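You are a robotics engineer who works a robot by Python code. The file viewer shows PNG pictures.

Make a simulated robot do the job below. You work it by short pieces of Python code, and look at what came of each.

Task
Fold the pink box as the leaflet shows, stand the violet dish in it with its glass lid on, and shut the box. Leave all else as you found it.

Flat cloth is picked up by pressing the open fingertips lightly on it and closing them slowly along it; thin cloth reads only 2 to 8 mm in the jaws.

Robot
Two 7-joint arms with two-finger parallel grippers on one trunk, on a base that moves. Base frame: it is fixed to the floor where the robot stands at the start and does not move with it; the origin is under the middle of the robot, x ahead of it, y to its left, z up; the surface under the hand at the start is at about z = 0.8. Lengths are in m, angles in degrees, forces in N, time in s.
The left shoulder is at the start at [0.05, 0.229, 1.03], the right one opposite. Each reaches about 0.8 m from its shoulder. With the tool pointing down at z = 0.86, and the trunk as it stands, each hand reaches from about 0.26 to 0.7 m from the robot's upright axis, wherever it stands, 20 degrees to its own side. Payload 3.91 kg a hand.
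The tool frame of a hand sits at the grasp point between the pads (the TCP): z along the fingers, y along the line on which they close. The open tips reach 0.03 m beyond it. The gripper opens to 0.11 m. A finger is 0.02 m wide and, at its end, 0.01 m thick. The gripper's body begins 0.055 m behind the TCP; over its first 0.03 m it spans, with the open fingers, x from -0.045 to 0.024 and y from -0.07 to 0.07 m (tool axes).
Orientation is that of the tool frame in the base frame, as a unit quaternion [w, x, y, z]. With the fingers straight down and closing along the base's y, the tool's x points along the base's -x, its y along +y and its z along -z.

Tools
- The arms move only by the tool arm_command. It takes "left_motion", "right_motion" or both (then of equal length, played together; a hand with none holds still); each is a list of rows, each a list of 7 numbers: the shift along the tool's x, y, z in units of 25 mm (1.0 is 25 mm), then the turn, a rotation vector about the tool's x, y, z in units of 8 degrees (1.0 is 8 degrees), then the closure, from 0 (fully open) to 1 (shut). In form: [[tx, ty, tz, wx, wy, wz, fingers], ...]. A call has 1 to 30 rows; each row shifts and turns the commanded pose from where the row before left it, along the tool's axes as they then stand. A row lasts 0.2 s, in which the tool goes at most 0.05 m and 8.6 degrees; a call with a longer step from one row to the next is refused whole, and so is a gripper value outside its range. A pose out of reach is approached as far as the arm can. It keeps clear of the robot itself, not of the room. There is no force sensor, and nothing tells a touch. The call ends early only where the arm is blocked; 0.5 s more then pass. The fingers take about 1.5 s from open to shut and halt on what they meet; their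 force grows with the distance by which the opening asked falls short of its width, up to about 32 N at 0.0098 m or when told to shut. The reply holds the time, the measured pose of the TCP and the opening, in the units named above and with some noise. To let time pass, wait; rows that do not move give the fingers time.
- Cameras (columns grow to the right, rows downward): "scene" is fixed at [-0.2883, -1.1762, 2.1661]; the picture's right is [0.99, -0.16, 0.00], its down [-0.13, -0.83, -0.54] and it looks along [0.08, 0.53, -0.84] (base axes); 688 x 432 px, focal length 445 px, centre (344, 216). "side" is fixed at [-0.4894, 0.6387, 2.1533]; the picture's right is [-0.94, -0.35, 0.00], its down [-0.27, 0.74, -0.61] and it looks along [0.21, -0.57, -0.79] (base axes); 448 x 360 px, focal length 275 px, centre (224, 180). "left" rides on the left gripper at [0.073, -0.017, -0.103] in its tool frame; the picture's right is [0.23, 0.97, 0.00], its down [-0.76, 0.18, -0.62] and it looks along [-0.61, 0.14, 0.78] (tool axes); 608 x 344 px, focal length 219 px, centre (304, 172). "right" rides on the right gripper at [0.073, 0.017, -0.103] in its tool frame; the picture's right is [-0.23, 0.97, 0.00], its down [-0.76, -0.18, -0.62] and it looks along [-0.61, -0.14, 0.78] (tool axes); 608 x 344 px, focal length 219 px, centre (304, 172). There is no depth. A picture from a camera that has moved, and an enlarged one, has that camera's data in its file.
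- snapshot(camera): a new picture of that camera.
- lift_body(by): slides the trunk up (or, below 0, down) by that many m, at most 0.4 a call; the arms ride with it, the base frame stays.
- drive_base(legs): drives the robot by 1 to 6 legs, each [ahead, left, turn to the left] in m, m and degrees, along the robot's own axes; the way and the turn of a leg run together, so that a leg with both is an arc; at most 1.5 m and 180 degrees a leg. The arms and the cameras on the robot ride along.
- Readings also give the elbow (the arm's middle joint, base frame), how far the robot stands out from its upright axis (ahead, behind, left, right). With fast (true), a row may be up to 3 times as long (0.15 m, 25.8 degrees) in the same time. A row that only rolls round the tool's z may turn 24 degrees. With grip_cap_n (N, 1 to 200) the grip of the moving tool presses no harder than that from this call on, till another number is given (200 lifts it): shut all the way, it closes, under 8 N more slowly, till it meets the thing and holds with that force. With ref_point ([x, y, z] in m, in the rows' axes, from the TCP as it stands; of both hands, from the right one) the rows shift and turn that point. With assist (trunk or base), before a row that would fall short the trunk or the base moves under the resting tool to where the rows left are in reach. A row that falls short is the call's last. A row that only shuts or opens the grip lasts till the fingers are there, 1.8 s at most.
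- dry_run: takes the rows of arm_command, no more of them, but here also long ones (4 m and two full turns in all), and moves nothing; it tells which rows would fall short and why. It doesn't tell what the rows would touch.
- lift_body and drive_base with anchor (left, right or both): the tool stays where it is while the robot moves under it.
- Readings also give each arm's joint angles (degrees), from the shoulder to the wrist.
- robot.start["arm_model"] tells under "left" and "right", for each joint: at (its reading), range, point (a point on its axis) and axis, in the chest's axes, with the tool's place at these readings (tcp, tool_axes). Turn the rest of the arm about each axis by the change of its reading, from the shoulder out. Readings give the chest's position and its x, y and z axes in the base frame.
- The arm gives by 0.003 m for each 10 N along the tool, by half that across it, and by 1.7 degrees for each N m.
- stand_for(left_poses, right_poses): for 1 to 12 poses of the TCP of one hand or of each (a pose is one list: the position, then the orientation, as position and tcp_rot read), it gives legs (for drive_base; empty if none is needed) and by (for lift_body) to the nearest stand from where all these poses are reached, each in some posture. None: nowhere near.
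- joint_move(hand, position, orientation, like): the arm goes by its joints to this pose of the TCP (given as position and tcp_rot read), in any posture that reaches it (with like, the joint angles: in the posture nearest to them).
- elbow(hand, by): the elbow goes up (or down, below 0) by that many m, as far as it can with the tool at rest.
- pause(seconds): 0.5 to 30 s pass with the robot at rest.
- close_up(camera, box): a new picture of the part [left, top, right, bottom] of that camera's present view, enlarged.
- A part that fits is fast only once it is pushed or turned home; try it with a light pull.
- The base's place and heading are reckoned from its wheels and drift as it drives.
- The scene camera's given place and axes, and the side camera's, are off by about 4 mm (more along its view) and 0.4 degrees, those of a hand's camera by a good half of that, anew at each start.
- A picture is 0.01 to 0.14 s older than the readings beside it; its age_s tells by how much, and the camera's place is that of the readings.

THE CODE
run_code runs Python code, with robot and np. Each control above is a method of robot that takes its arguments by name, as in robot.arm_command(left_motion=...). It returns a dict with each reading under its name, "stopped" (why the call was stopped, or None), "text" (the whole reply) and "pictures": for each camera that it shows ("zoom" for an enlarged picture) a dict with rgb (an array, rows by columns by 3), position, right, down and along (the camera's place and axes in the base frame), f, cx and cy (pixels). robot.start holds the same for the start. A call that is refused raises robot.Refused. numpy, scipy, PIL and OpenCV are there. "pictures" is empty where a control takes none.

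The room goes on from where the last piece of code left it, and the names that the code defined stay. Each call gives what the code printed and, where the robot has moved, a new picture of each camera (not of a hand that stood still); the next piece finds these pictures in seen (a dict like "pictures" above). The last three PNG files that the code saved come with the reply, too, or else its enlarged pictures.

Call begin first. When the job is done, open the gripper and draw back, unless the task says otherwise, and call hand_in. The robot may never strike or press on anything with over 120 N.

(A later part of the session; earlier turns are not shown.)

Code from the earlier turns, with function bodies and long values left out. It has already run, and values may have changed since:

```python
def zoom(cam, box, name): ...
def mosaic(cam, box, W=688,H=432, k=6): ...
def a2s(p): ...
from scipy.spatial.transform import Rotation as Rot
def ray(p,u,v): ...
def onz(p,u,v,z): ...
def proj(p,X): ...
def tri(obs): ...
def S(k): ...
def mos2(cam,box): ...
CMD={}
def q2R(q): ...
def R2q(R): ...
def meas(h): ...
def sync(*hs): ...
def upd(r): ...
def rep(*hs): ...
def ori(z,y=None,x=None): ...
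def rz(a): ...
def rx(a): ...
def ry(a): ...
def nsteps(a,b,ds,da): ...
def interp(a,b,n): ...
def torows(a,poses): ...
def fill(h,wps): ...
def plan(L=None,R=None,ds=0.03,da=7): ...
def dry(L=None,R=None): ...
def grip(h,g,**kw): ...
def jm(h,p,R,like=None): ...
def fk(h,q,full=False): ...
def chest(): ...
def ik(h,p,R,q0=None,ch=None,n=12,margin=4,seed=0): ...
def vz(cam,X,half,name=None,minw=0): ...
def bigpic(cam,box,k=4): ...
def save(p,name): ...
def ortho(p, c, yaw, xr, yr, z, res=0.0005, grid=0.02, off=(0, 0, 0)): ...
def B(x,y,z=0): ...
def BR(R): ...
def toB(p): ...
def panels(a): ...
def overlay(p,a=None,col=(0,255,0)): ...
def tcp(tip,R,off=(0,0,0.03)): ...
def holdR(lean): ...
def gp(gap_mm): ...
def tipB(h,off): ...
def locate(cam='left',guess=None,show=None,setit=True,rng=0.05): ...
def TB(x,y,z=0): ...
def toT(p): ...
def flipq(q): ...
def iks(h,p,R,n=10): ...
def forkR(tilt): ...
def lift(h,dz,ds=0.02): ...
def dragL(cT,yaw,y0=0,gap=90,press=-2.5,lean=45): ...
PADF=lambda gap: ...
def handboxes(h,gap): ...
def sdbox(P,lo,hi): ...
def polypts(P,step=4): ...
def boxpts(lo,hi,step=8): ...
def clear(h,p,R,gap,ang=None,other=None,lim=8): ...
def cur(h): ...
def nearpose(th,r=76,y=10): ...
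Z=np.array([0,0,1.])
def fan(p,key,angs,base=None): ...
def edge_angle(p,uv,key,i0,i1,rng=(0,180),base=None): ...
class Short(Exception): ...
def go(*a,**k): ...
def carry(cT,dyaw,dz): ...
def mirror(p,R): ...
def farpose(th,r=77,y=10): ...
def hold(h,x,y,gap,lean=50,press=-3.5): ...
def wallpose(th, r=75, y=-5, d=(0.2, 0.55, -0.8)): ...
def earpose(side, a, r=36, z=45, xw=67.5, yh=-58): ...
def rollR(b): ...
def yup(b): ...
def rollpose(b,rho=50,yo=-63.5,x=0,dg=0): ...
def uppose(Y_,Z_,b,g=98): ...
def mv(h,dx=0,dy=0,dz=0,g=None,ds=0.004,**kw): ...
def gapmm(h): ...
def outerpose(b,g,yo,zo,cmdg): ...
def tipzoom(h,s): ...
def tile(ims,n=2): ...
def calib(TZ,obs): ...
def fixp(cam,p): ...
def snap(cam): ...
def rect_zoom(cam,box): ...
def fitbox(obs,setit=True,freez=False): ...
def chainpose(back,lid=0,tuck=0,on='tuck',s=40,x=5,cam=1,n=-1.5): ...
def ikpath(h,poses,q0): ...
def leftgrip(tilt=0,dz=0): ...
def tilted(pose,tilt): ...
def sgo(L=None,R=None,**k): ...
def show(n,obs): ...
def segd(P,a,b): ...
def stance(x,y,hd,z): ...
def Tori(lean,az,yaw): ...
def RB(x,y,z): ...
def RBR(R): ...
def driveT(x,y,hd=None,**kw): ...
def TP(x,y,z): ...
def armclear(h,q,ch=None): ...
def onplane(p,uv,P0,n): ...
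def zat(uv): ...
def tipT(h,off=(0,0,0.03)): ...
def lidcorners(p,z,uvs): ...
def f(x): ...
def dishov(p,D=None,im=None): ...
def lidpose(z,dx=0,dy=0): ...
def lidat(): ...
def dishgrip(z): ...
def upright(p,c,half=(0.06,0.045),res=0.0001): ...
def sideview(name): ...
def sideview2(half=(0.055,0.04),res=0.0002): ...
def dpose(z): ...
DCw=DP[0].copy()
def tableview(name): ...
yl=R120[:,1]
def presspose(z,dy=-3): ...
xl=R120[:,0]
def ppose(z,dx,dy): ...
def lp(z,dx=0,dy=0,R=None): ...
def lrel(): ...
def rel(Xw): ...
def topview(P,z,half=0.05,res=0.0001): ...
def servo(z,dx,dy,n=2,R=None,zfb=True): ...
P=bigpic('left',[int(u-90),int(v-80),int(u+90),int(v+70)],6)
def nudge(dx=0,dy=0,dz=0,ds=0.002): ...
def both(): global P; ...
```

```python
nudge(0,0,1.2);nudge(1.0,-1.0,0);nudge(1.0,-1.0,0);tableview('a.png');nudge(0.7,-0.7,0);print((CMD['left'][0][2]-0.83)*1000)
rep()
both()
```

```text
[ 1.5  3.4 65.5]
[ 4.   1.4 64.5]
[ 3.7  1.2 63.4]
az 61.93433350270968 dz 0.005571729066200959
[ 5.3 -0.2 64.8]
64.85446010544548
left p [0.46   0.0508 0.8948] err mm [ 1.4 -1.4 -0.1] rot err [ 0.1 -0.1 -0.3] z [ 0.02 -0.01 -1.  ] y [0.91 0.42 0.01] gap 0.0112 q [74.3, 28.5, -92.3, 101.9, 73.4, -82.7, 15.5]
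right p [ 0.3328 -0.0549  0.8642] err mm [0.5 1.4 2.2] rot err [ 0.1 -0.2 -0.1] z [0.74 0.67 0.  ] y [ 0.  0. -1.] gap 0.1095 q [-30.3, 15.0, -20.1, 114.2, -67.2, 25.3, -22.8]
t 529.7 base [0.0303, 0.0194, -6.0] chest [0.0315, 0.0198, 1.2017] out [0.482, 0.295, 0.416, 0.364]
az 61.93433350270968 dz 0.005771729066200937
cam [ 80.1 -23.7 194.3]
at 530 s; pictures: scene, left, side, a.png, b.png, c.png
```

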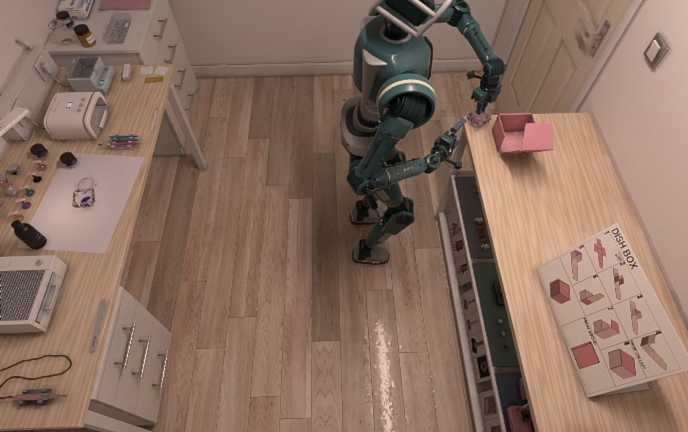

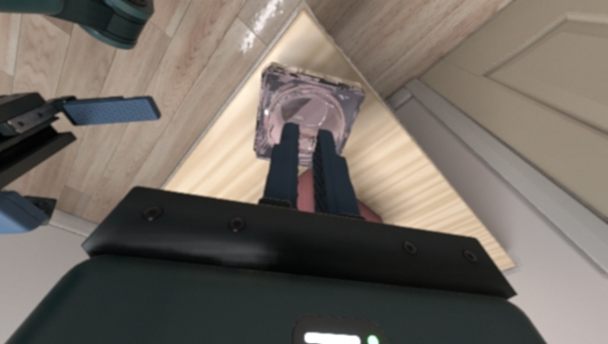

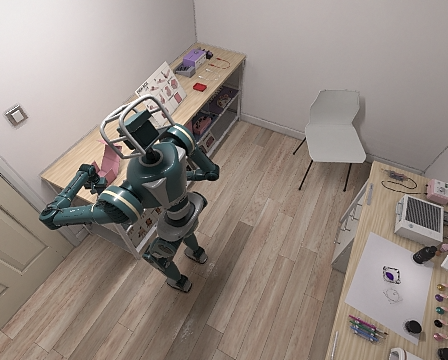

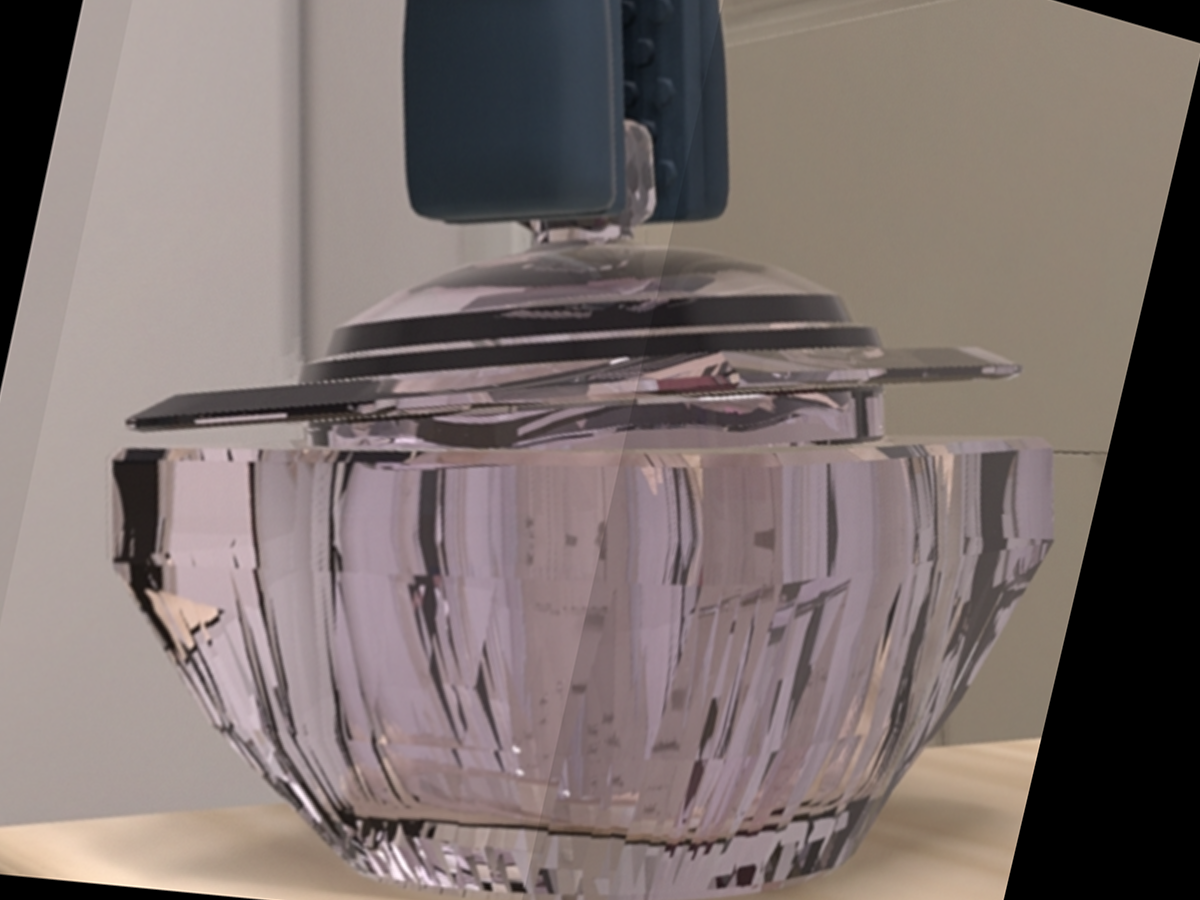

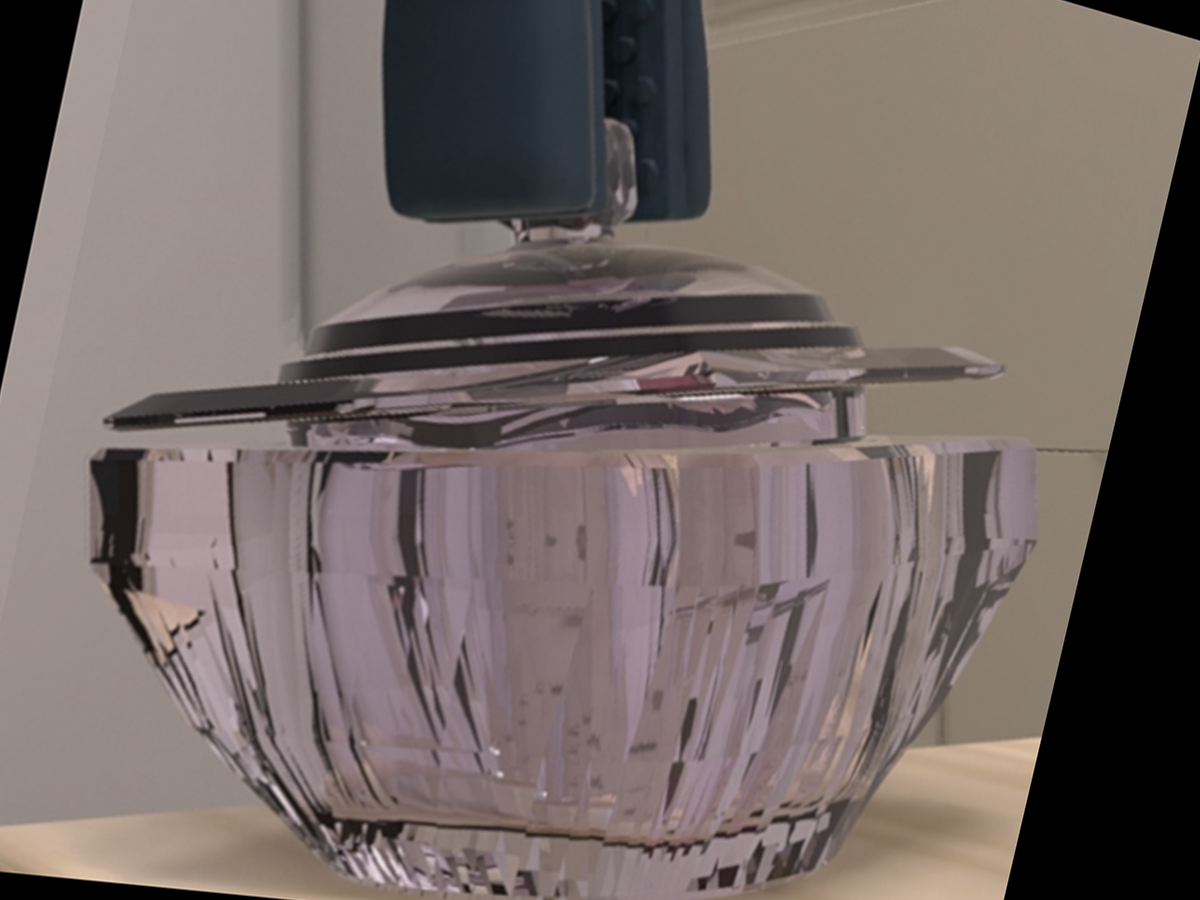

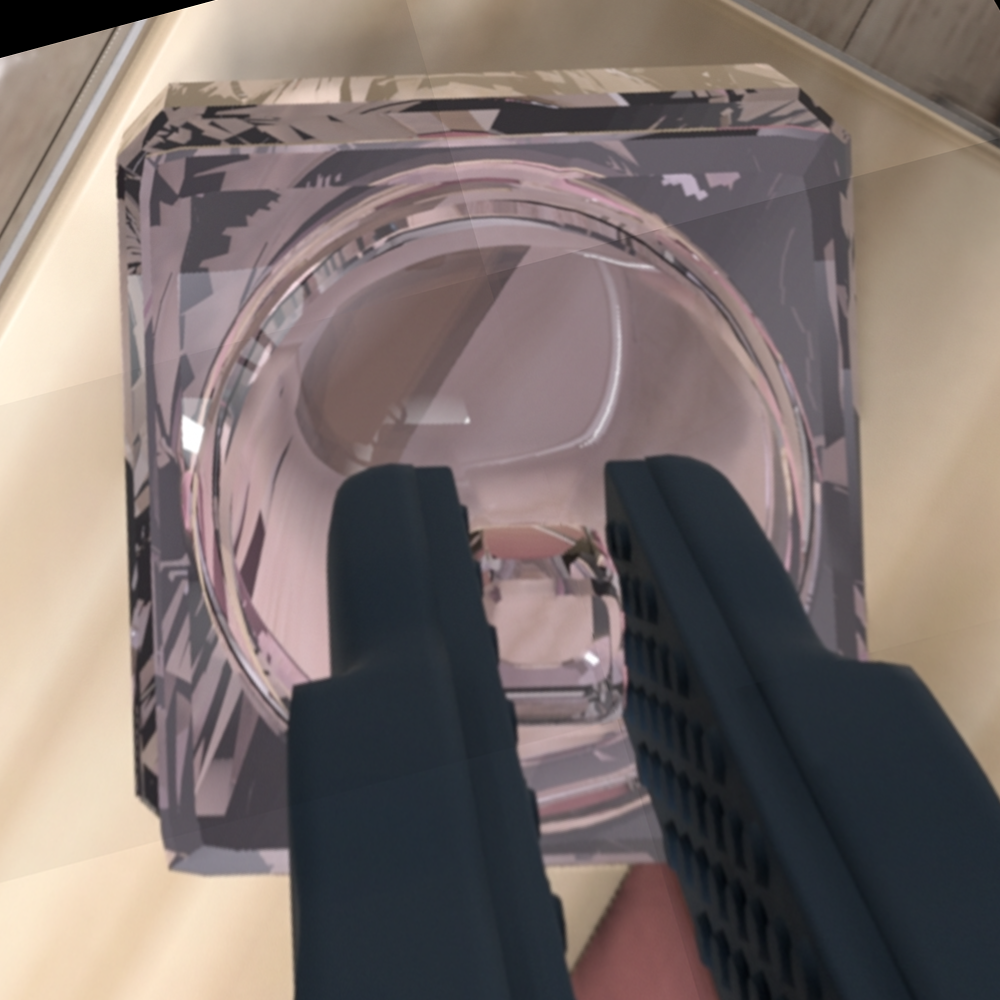

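```python
nudge(0,0,-2);nudge(0,0,-2);tableview('a.png');nudge(0,0,-2);nudge(0,0,-1.5);print((CMD['left'][0][2]-0.83)*1000)
rep()
both()
```

```text
[ 5.1 -0.3 64.7]
[ 5.1 -0.2 64.6]
az 61.882557736357874 dz 0.005570533438053027
[ 5.2 -0.2 64.5]
[ 5.2 -0.2 64.3]
57.35446010544554
left p [0.46   0.0509 0.8943] err mm [ 1.4 -1.3  6.9] rot err [-0.2 -0.1 -0.4] z [ 0.02 -0.01 -1.  ] y [0.91 0.42 0.01] gap 0.0112 q [74.1, 28.6, -92.3, 101.8, 73.2, -82.5, 15.3]
right p [ 0.3321 -0.0549  0.864 ] err mm [-0.2  1.4  2. ] rot err [ 0.  -0.4 -0.1] z [0.74 0.67 0.  ] y [ 0.01  0.   -1.  ] gap 0.1095 q [-30.3, 14.9, -20.0, 114.0, -67.1, 25.4, -22.9]
t 531.3 base [0.0303, 0.0194, -6.0] chest [0.0299, 0.0188, 1.2018] out [0.482, 0.295, 0.416, 0.364]
az 61.75181309694484 dz 0.006370533438052939
cam [ 80.7 -23.6 192.9]
at 531 s; pictures: scene, side, a.png, b.png, c.png
```

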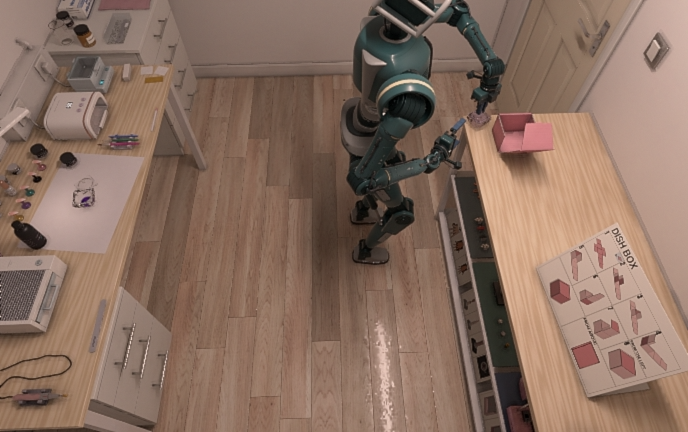

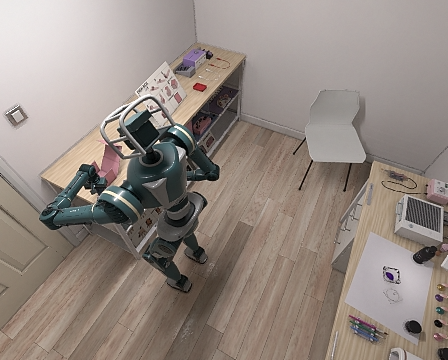

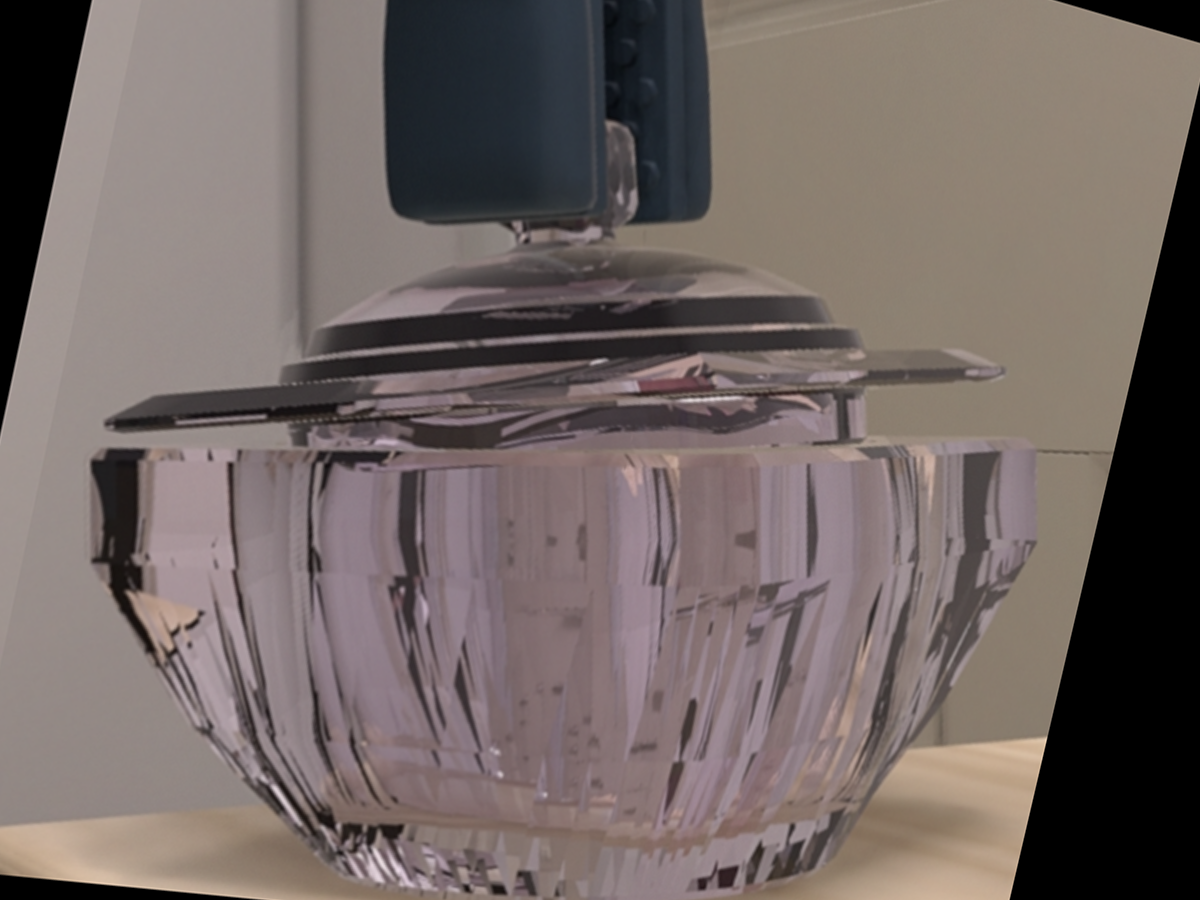

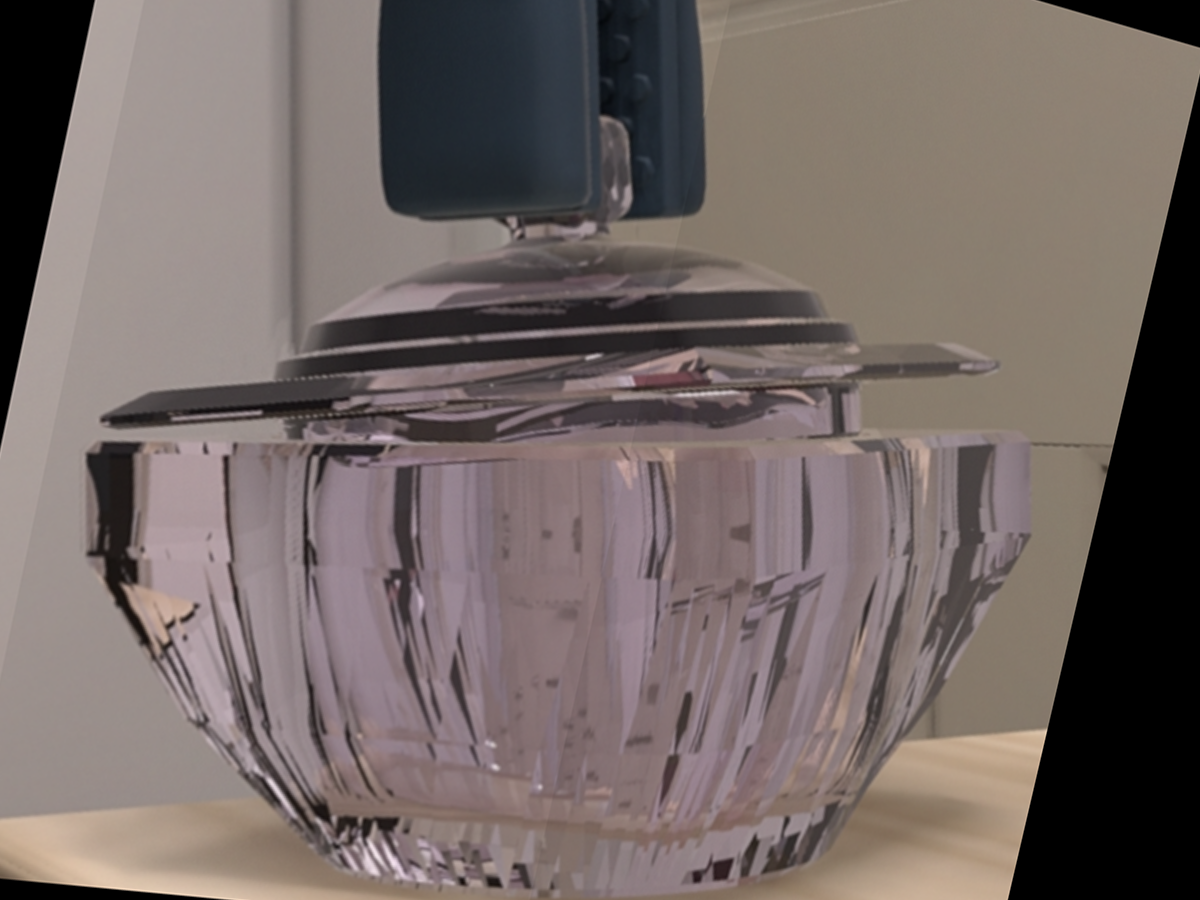

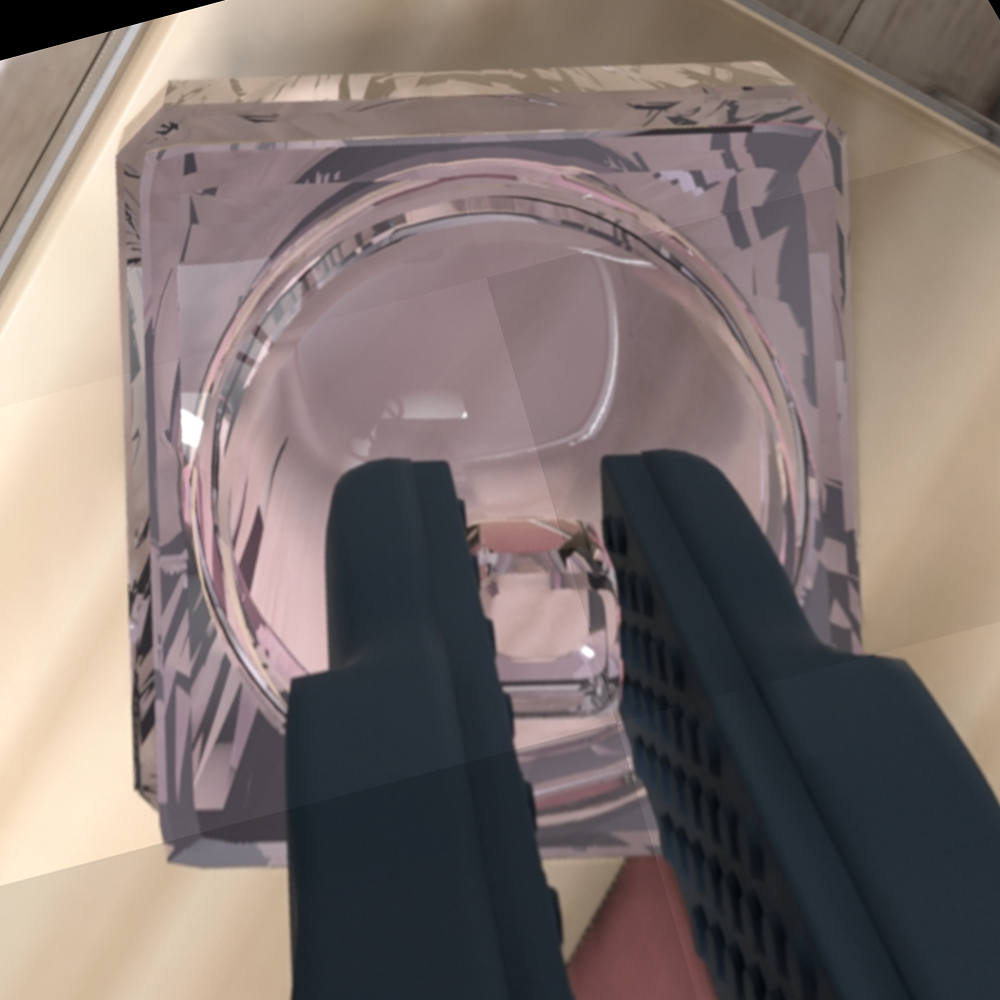

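```python
def rock(ax_deg,ay_deg,yaw=0,dz=0,n=4,depth=24.3):
    "ax: raise +xl end (deg), ay: raise +yl end"
    p,R,_=CMD['left'];piv=p+R@[0,0,0.03+depth/1000];W=[]
    for k in np.arange(1,n+1)/n:
        D=rz(yaw*k)@Rot.from_rotvec(np.radians(-ax_deg*k)*np.cross(Z,xl)+np.radians(-ay_deg*k)*np.cross(Z,yl)).as_matrix()
        W.append((piv+D@(p-piv)+Z*dz*k/1000,D@R))
    go(L=W,ds=0.01);print(lrel(),'cmd z',round((CMD['left'][0]+CMD['left'][1]@[0,0,0.03])[2]*1000-800,1))
grip('left',1,grip_cap_n=24)
nudge(0,0,5.5)
rock(2.7,-1.7)
rep()
both()
```

```text
[ 4.9 -0.5 64.2]
[ 3.9 -0.5 63.7] cmd z 62.8
left p [0.4615 0.0486 0.8937] err mm [ 0.5 -1.9  0.9] rot err [-0.2 -0.3 -0.3] z [-0.02  0.02 -1.  ] y [ 0.91  0.42 -0.01] gap 0.0111 q [74.4, 26.8, -92.0, 98.8, 75.9, -84.7, 13.8]
right p [ 0.3326 -0.0549  0.8639] err mm [0.3 1.4 1.9] rot err [ 0.  -0.4 -0.1] z [0.74 0.67 0.  ] y [ 0.01  0.   -1.  ] gap 0.1095 q [-30.3, 15.0, -20.0, 114.1, -67.2, 25.3, -22.8]
t 533.8 base [0.0303, 0.0194, -6.0] chest [0.0307, 0.0188, 1.2017] out [0.488, 0.295, 0.408, 0.364]
az 61.820977395515946 dz 0.00627053343805295
cam [ 72.9 -19.5 196.8]
at 534 s; pictures: scene, side, b.png, c.png
```

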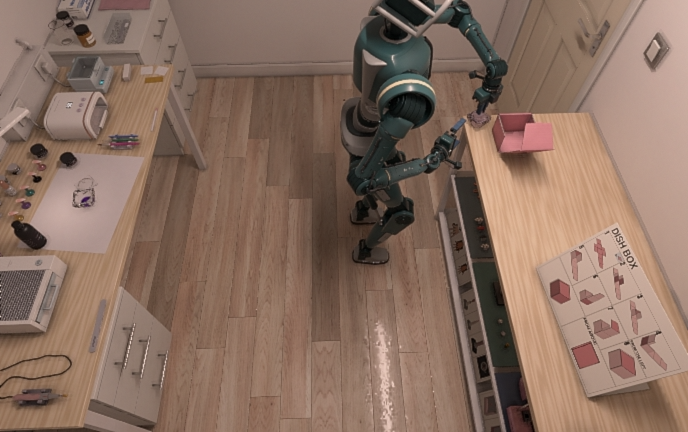

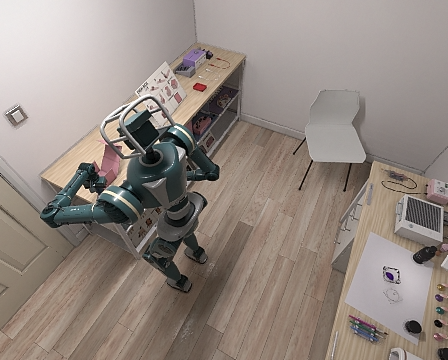

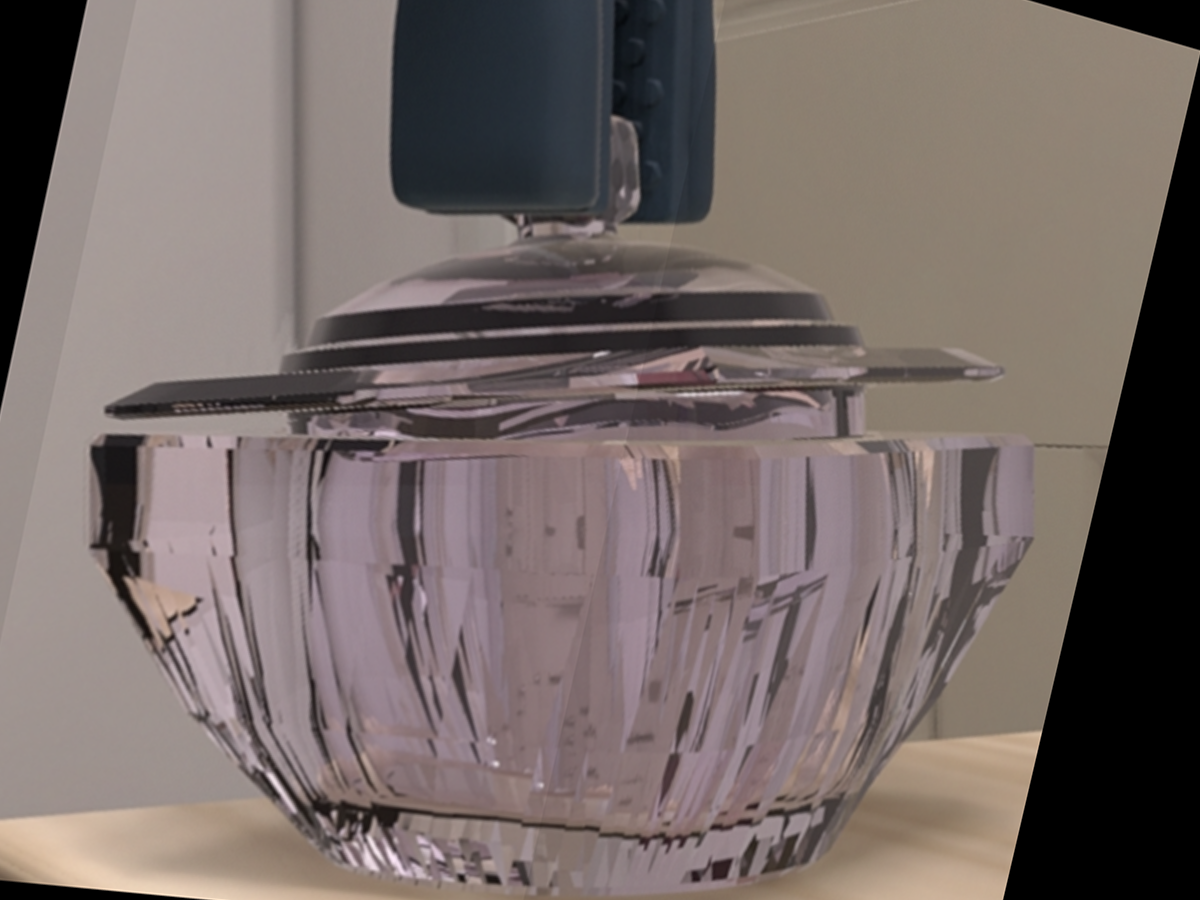

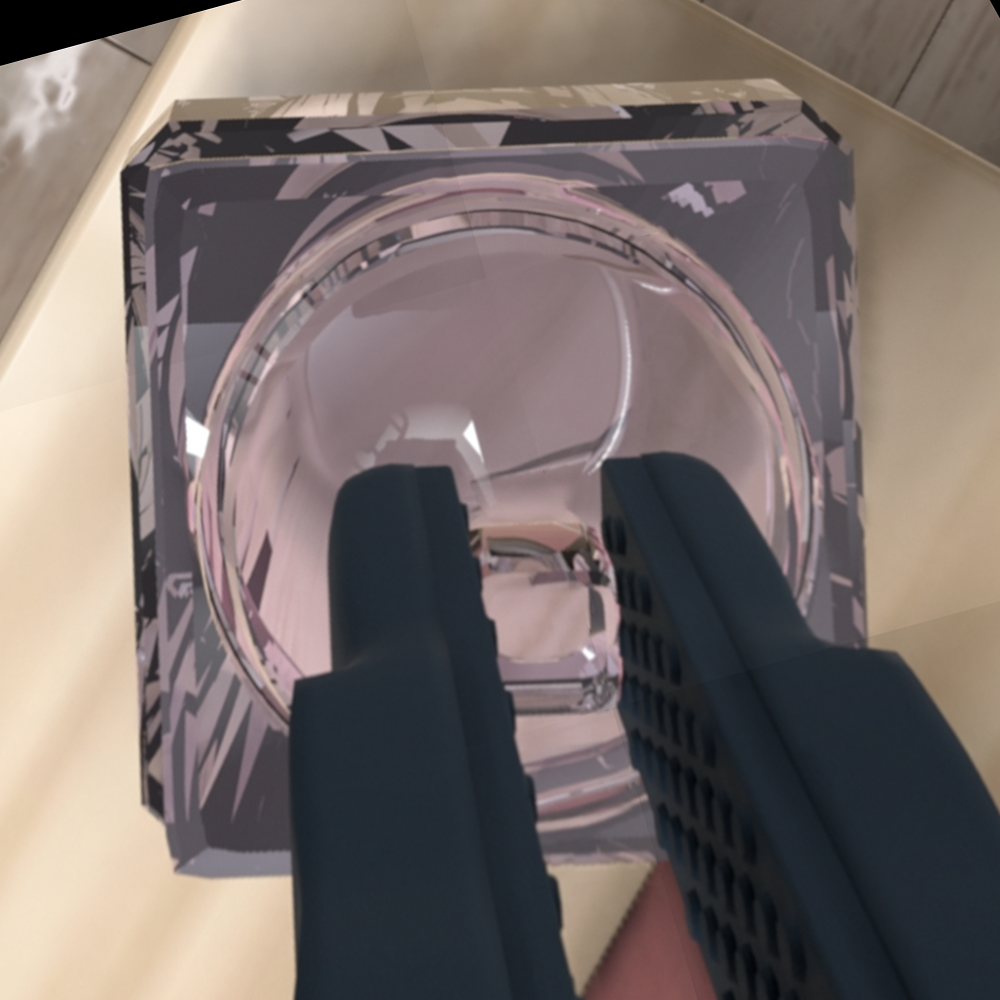

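```python
nudge(0,0,2);tableview('a.png');nudge(0,0,2)
rep()
both()
```

```text
[ 4.3 -0.8 63.6]
az 61.986312934746415 dz 0.005871729066200926
[ 6.1 -0.5 64.5]
left p [0.4609 0.0505 0.8945] err mm [-0.1 -0.  -2.3] rot err [-0.   0.1 -0.2] z [-0.03  0.02 -1.  ] y [ 0.91  0.42 -0.02] gap 0.0111 q [74.4, 27.0, -91.9, 98.9, 76.3, -84.9, 13.6]
right p [ 0.3329 -0.0549  0.864 ] err mm [0.6 1.4 2. ] rot err [ 0.1 -0.2 -0.1] z [0.74 0.67 0.  ] y [ 0.  0. -1.] gap 0.1095 q [-30.3, 15.0, -20.0, 114.1, -67.2, 25.3, -22.8]
t 534.6 base [0.0303, 0.0194, -6.0] chest [0.0311, 0.0196, 1.2007] out [0.488, 0.295, 0.409, 0.364]
az 61.99137123268346 dz 0.005871729066200926
cam [ 74.9 -18.6 198.6]
at 535 s; pictures: scene, side, a.png, b.png, c.png
```

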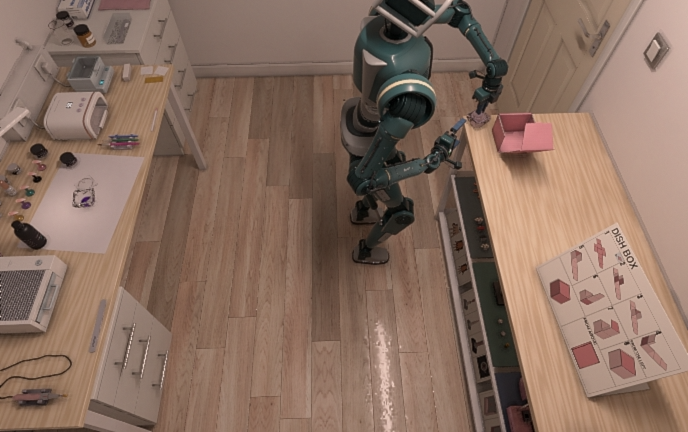

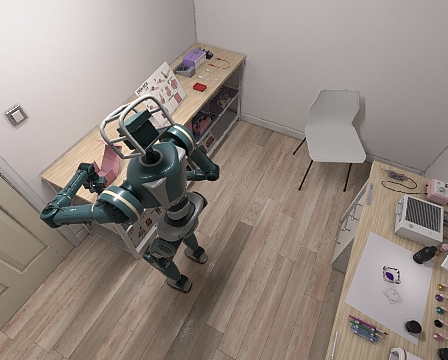

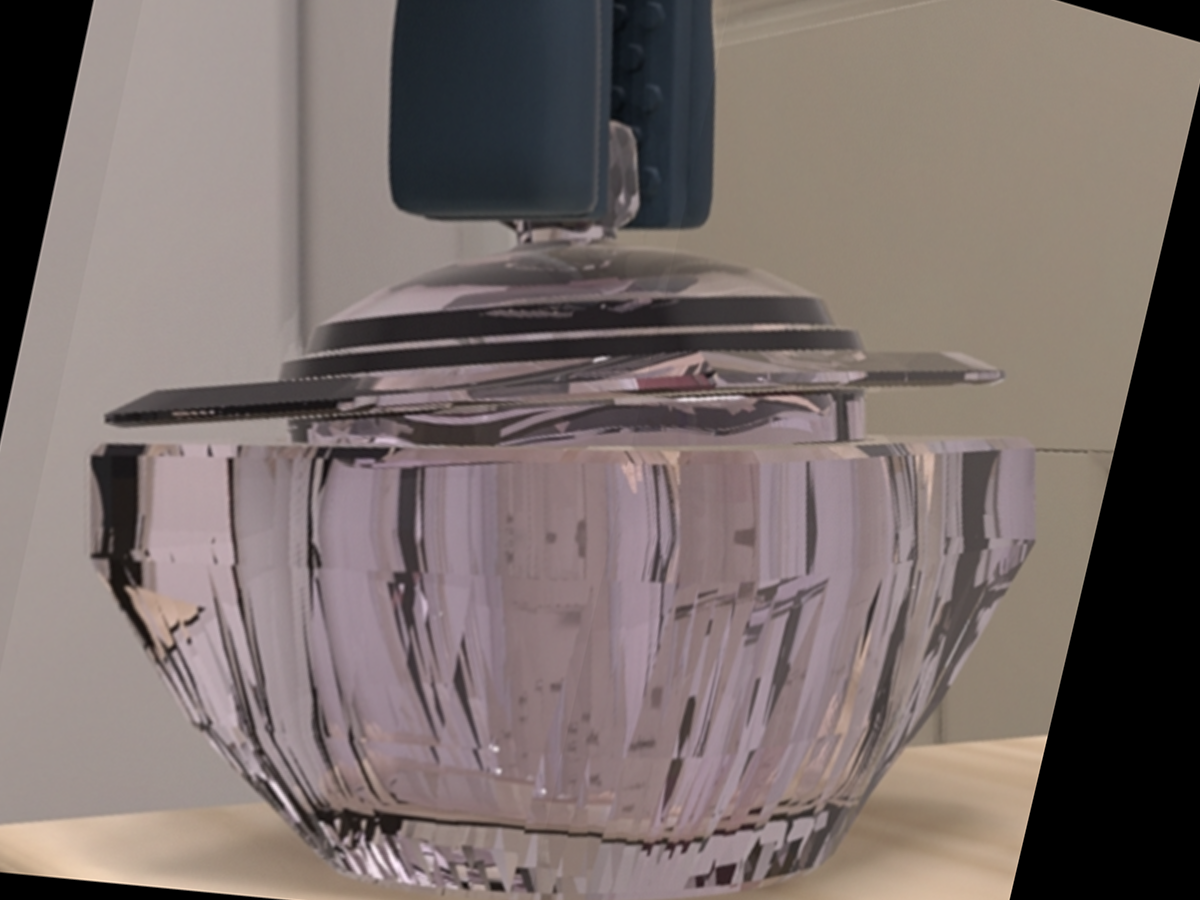

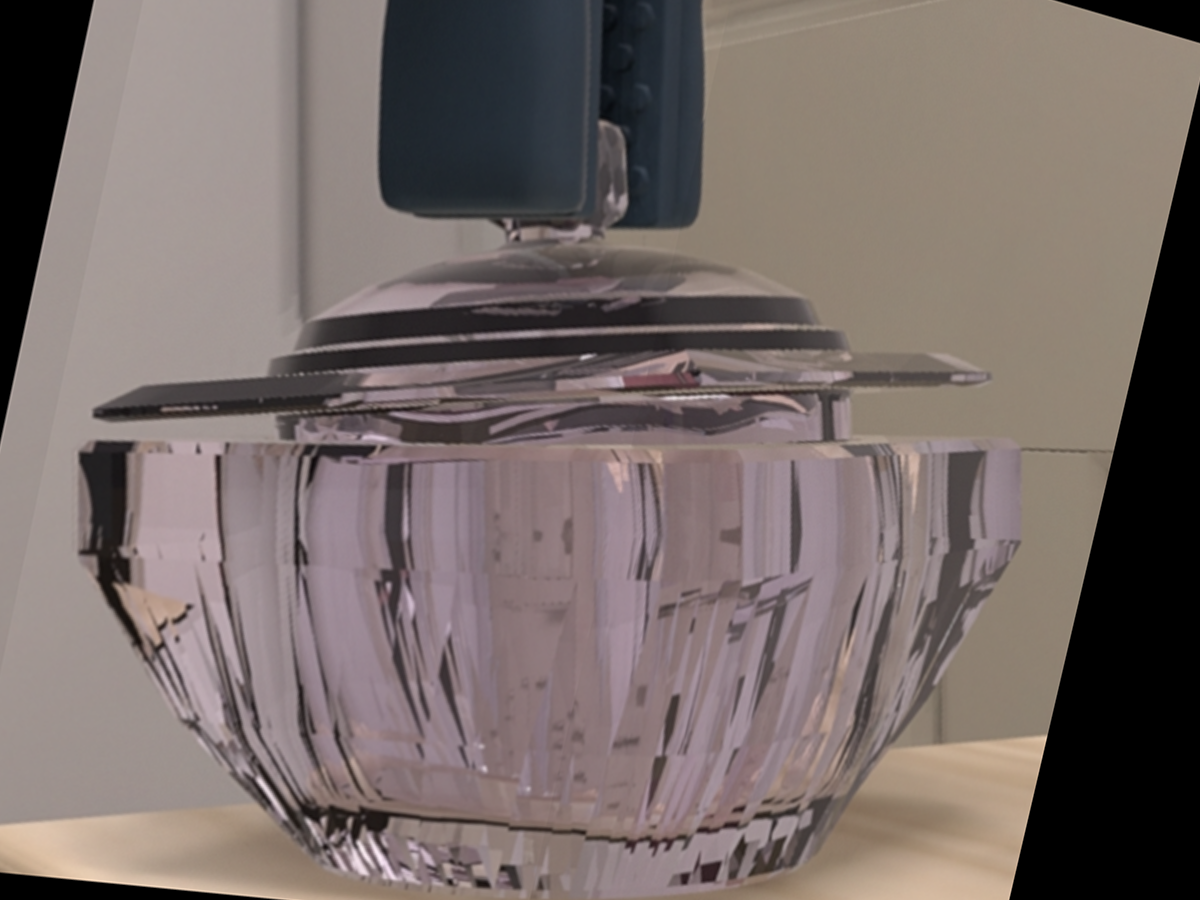

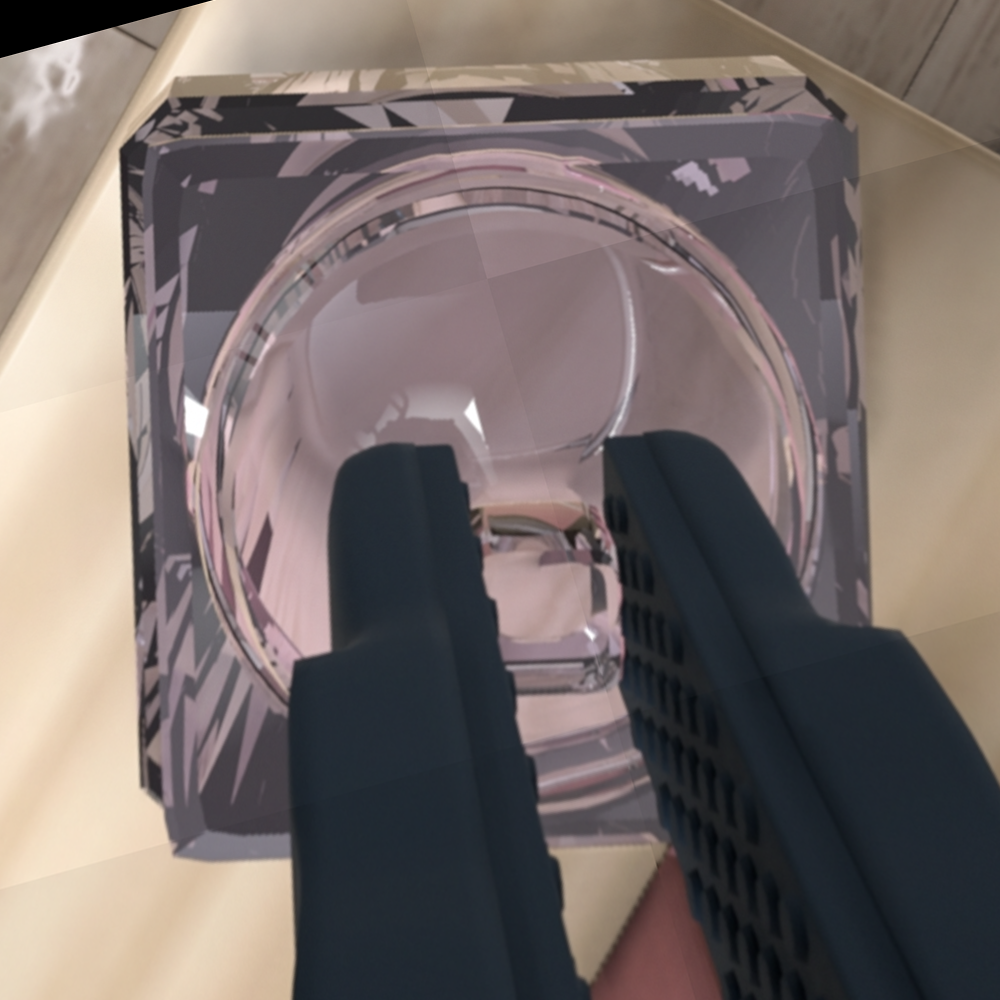

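```python
nudge(0,0,1.5);tableview('a.png');nudge(0,0,1.5)
rep()
tableview('b.png')
```

```text
[ 6.8 -0.2 65.6]
az 61.99137123268346 dz 0.005871729066200926
[ 5.3 -1.2 68.2]
left p [0.4605 0.0495 0.8982] err mm [-0.5 -1.  -1.6] rot err [ 0.   0.1 -0.1] z [-0.03  0.02 -1.  ] y [ 0.91  0.42 -0.02] gap 0.0111 q [74.7, 26.9, -91.7, 98.8, 76.6, -85.3, 13.7]
right p [ 0.3328 -0.0549  0.864 ] err mm [0.5 1.4 2. ] rot err [ 0.  -0.4 -0.1] z [0.74 0.67 0.  ] y [ 0.01  0.   -1.  ] gap 0.1095 q [-30.3, 15.0, -20.0, 114.1, -67.2, 25.3, -22.8]
t 535.5 base [0.0303, 0.0194, -6.0] chest [0.031, 0.0196, 1.2008] out [0.489, 0.295, 0.408, 0.364]
az 61.98644997364426 dz 0.005970533438052983
at 535 s; pictures: scene, left, side, a.png, b.png
```

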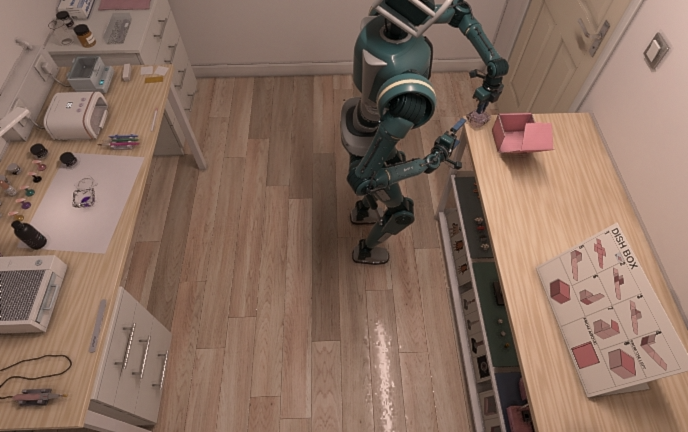

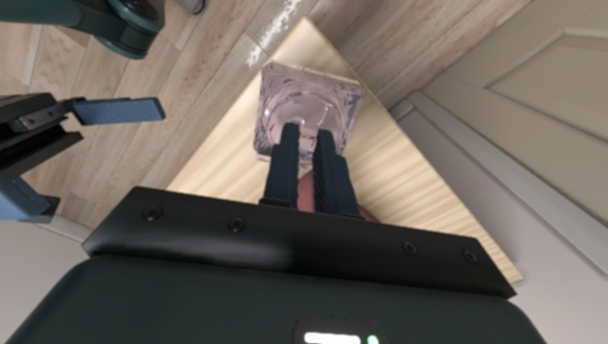

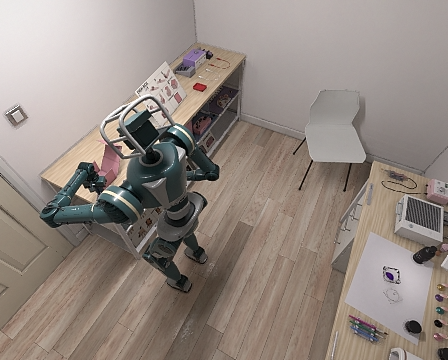

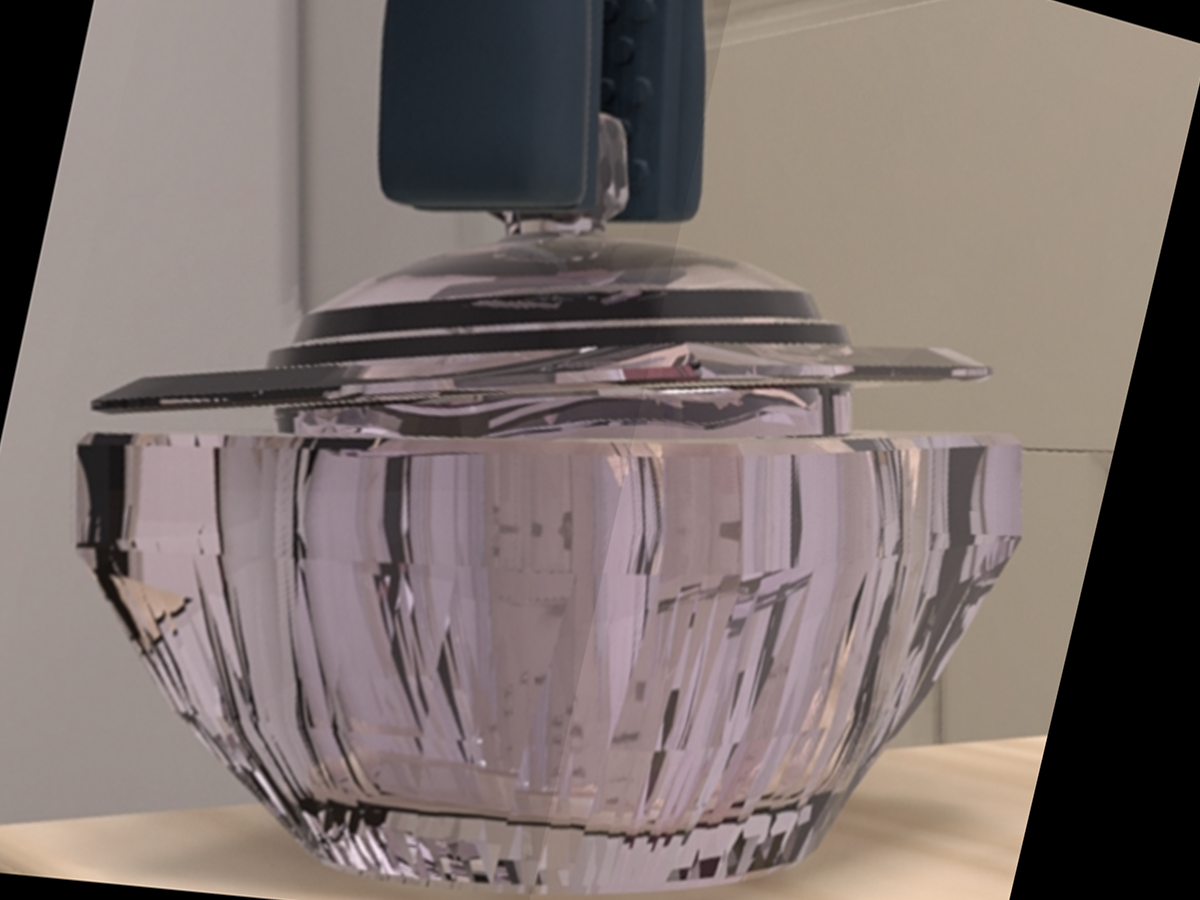

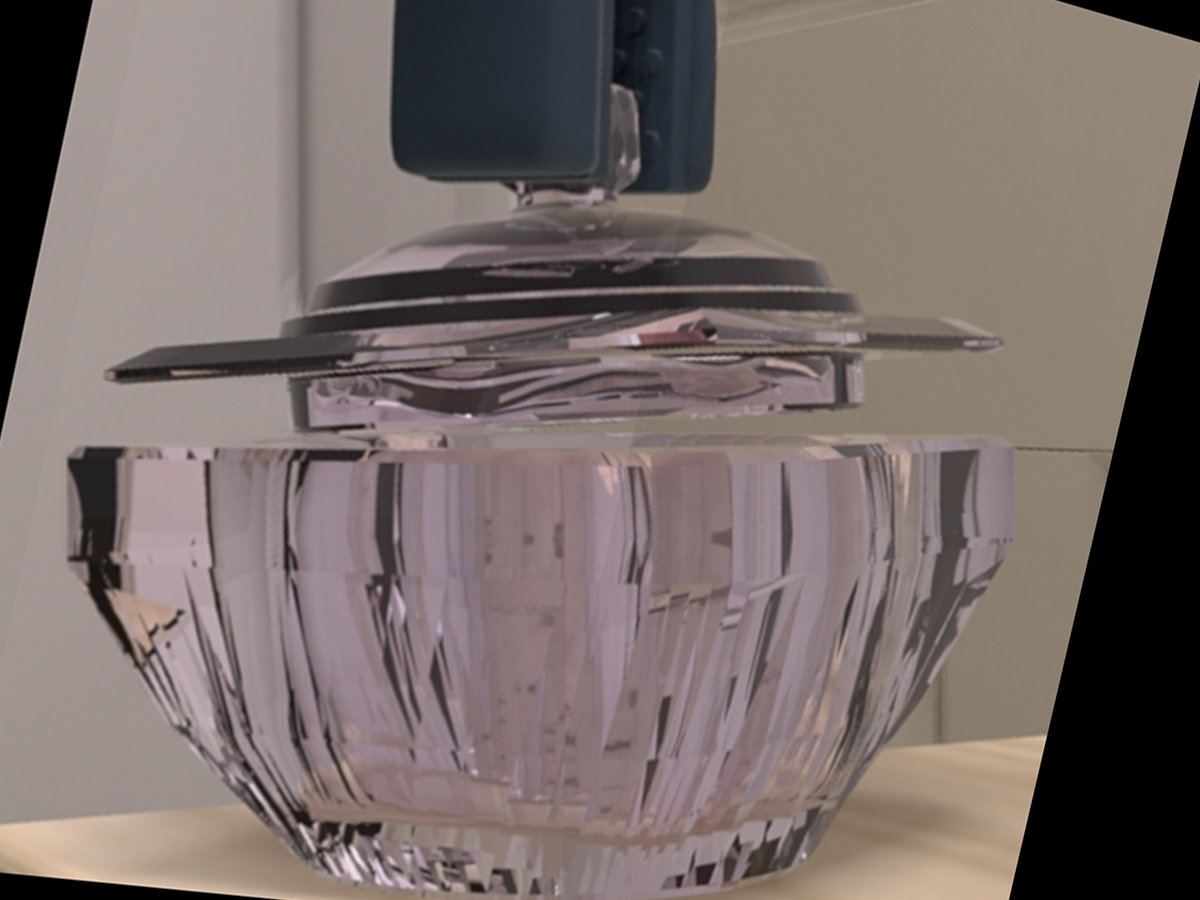

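```python
grip('left',1,grip_cap_n=30)
rock(2.16,-0.9,dz=1.0)
nudge(1.3,-0.8,0)
rep()
both()
```

```text
[ 3.8  1.3 68.8] cmd z 70.8
[ 4.1 -0.7 69.4]
left p [0.4623 0.0478 0.8993] err mm [ 0.9 -2.  -1.4] rot err [-0.2 -0.1 -0.3] z [-0.06  0.05 -1.  ] y [ 0.91  0.42 -0.03] gap 0.0111 q [75.1, 25.4, -91.6, 96.7, 78.3, -87.2, 13.0]
right p [ 0.3328 -0.0549  0.8639] err mm [0.5 1.4 1.9] rot err [ 0.1 -0.2 -0.1] z [0.74 0.67 0.  ] y [ 0.  0. -1.] gap 0.1095 q [-30.3, 15.0, -20.0, 114.1, -67.2, 25.3, -22.8]
t 537.3 base [0.0303, 0.0194, -6.0] chest [0.031, 0.0196, 1.2007] out [0.492, 0.295, 0.401, 0.364]
az 61.97402727589937 dz 0.005871729066200926
cam [ 68.6 -17.4 205.2]
at 537 s; pictures: scene, side, b.png, c.png
```

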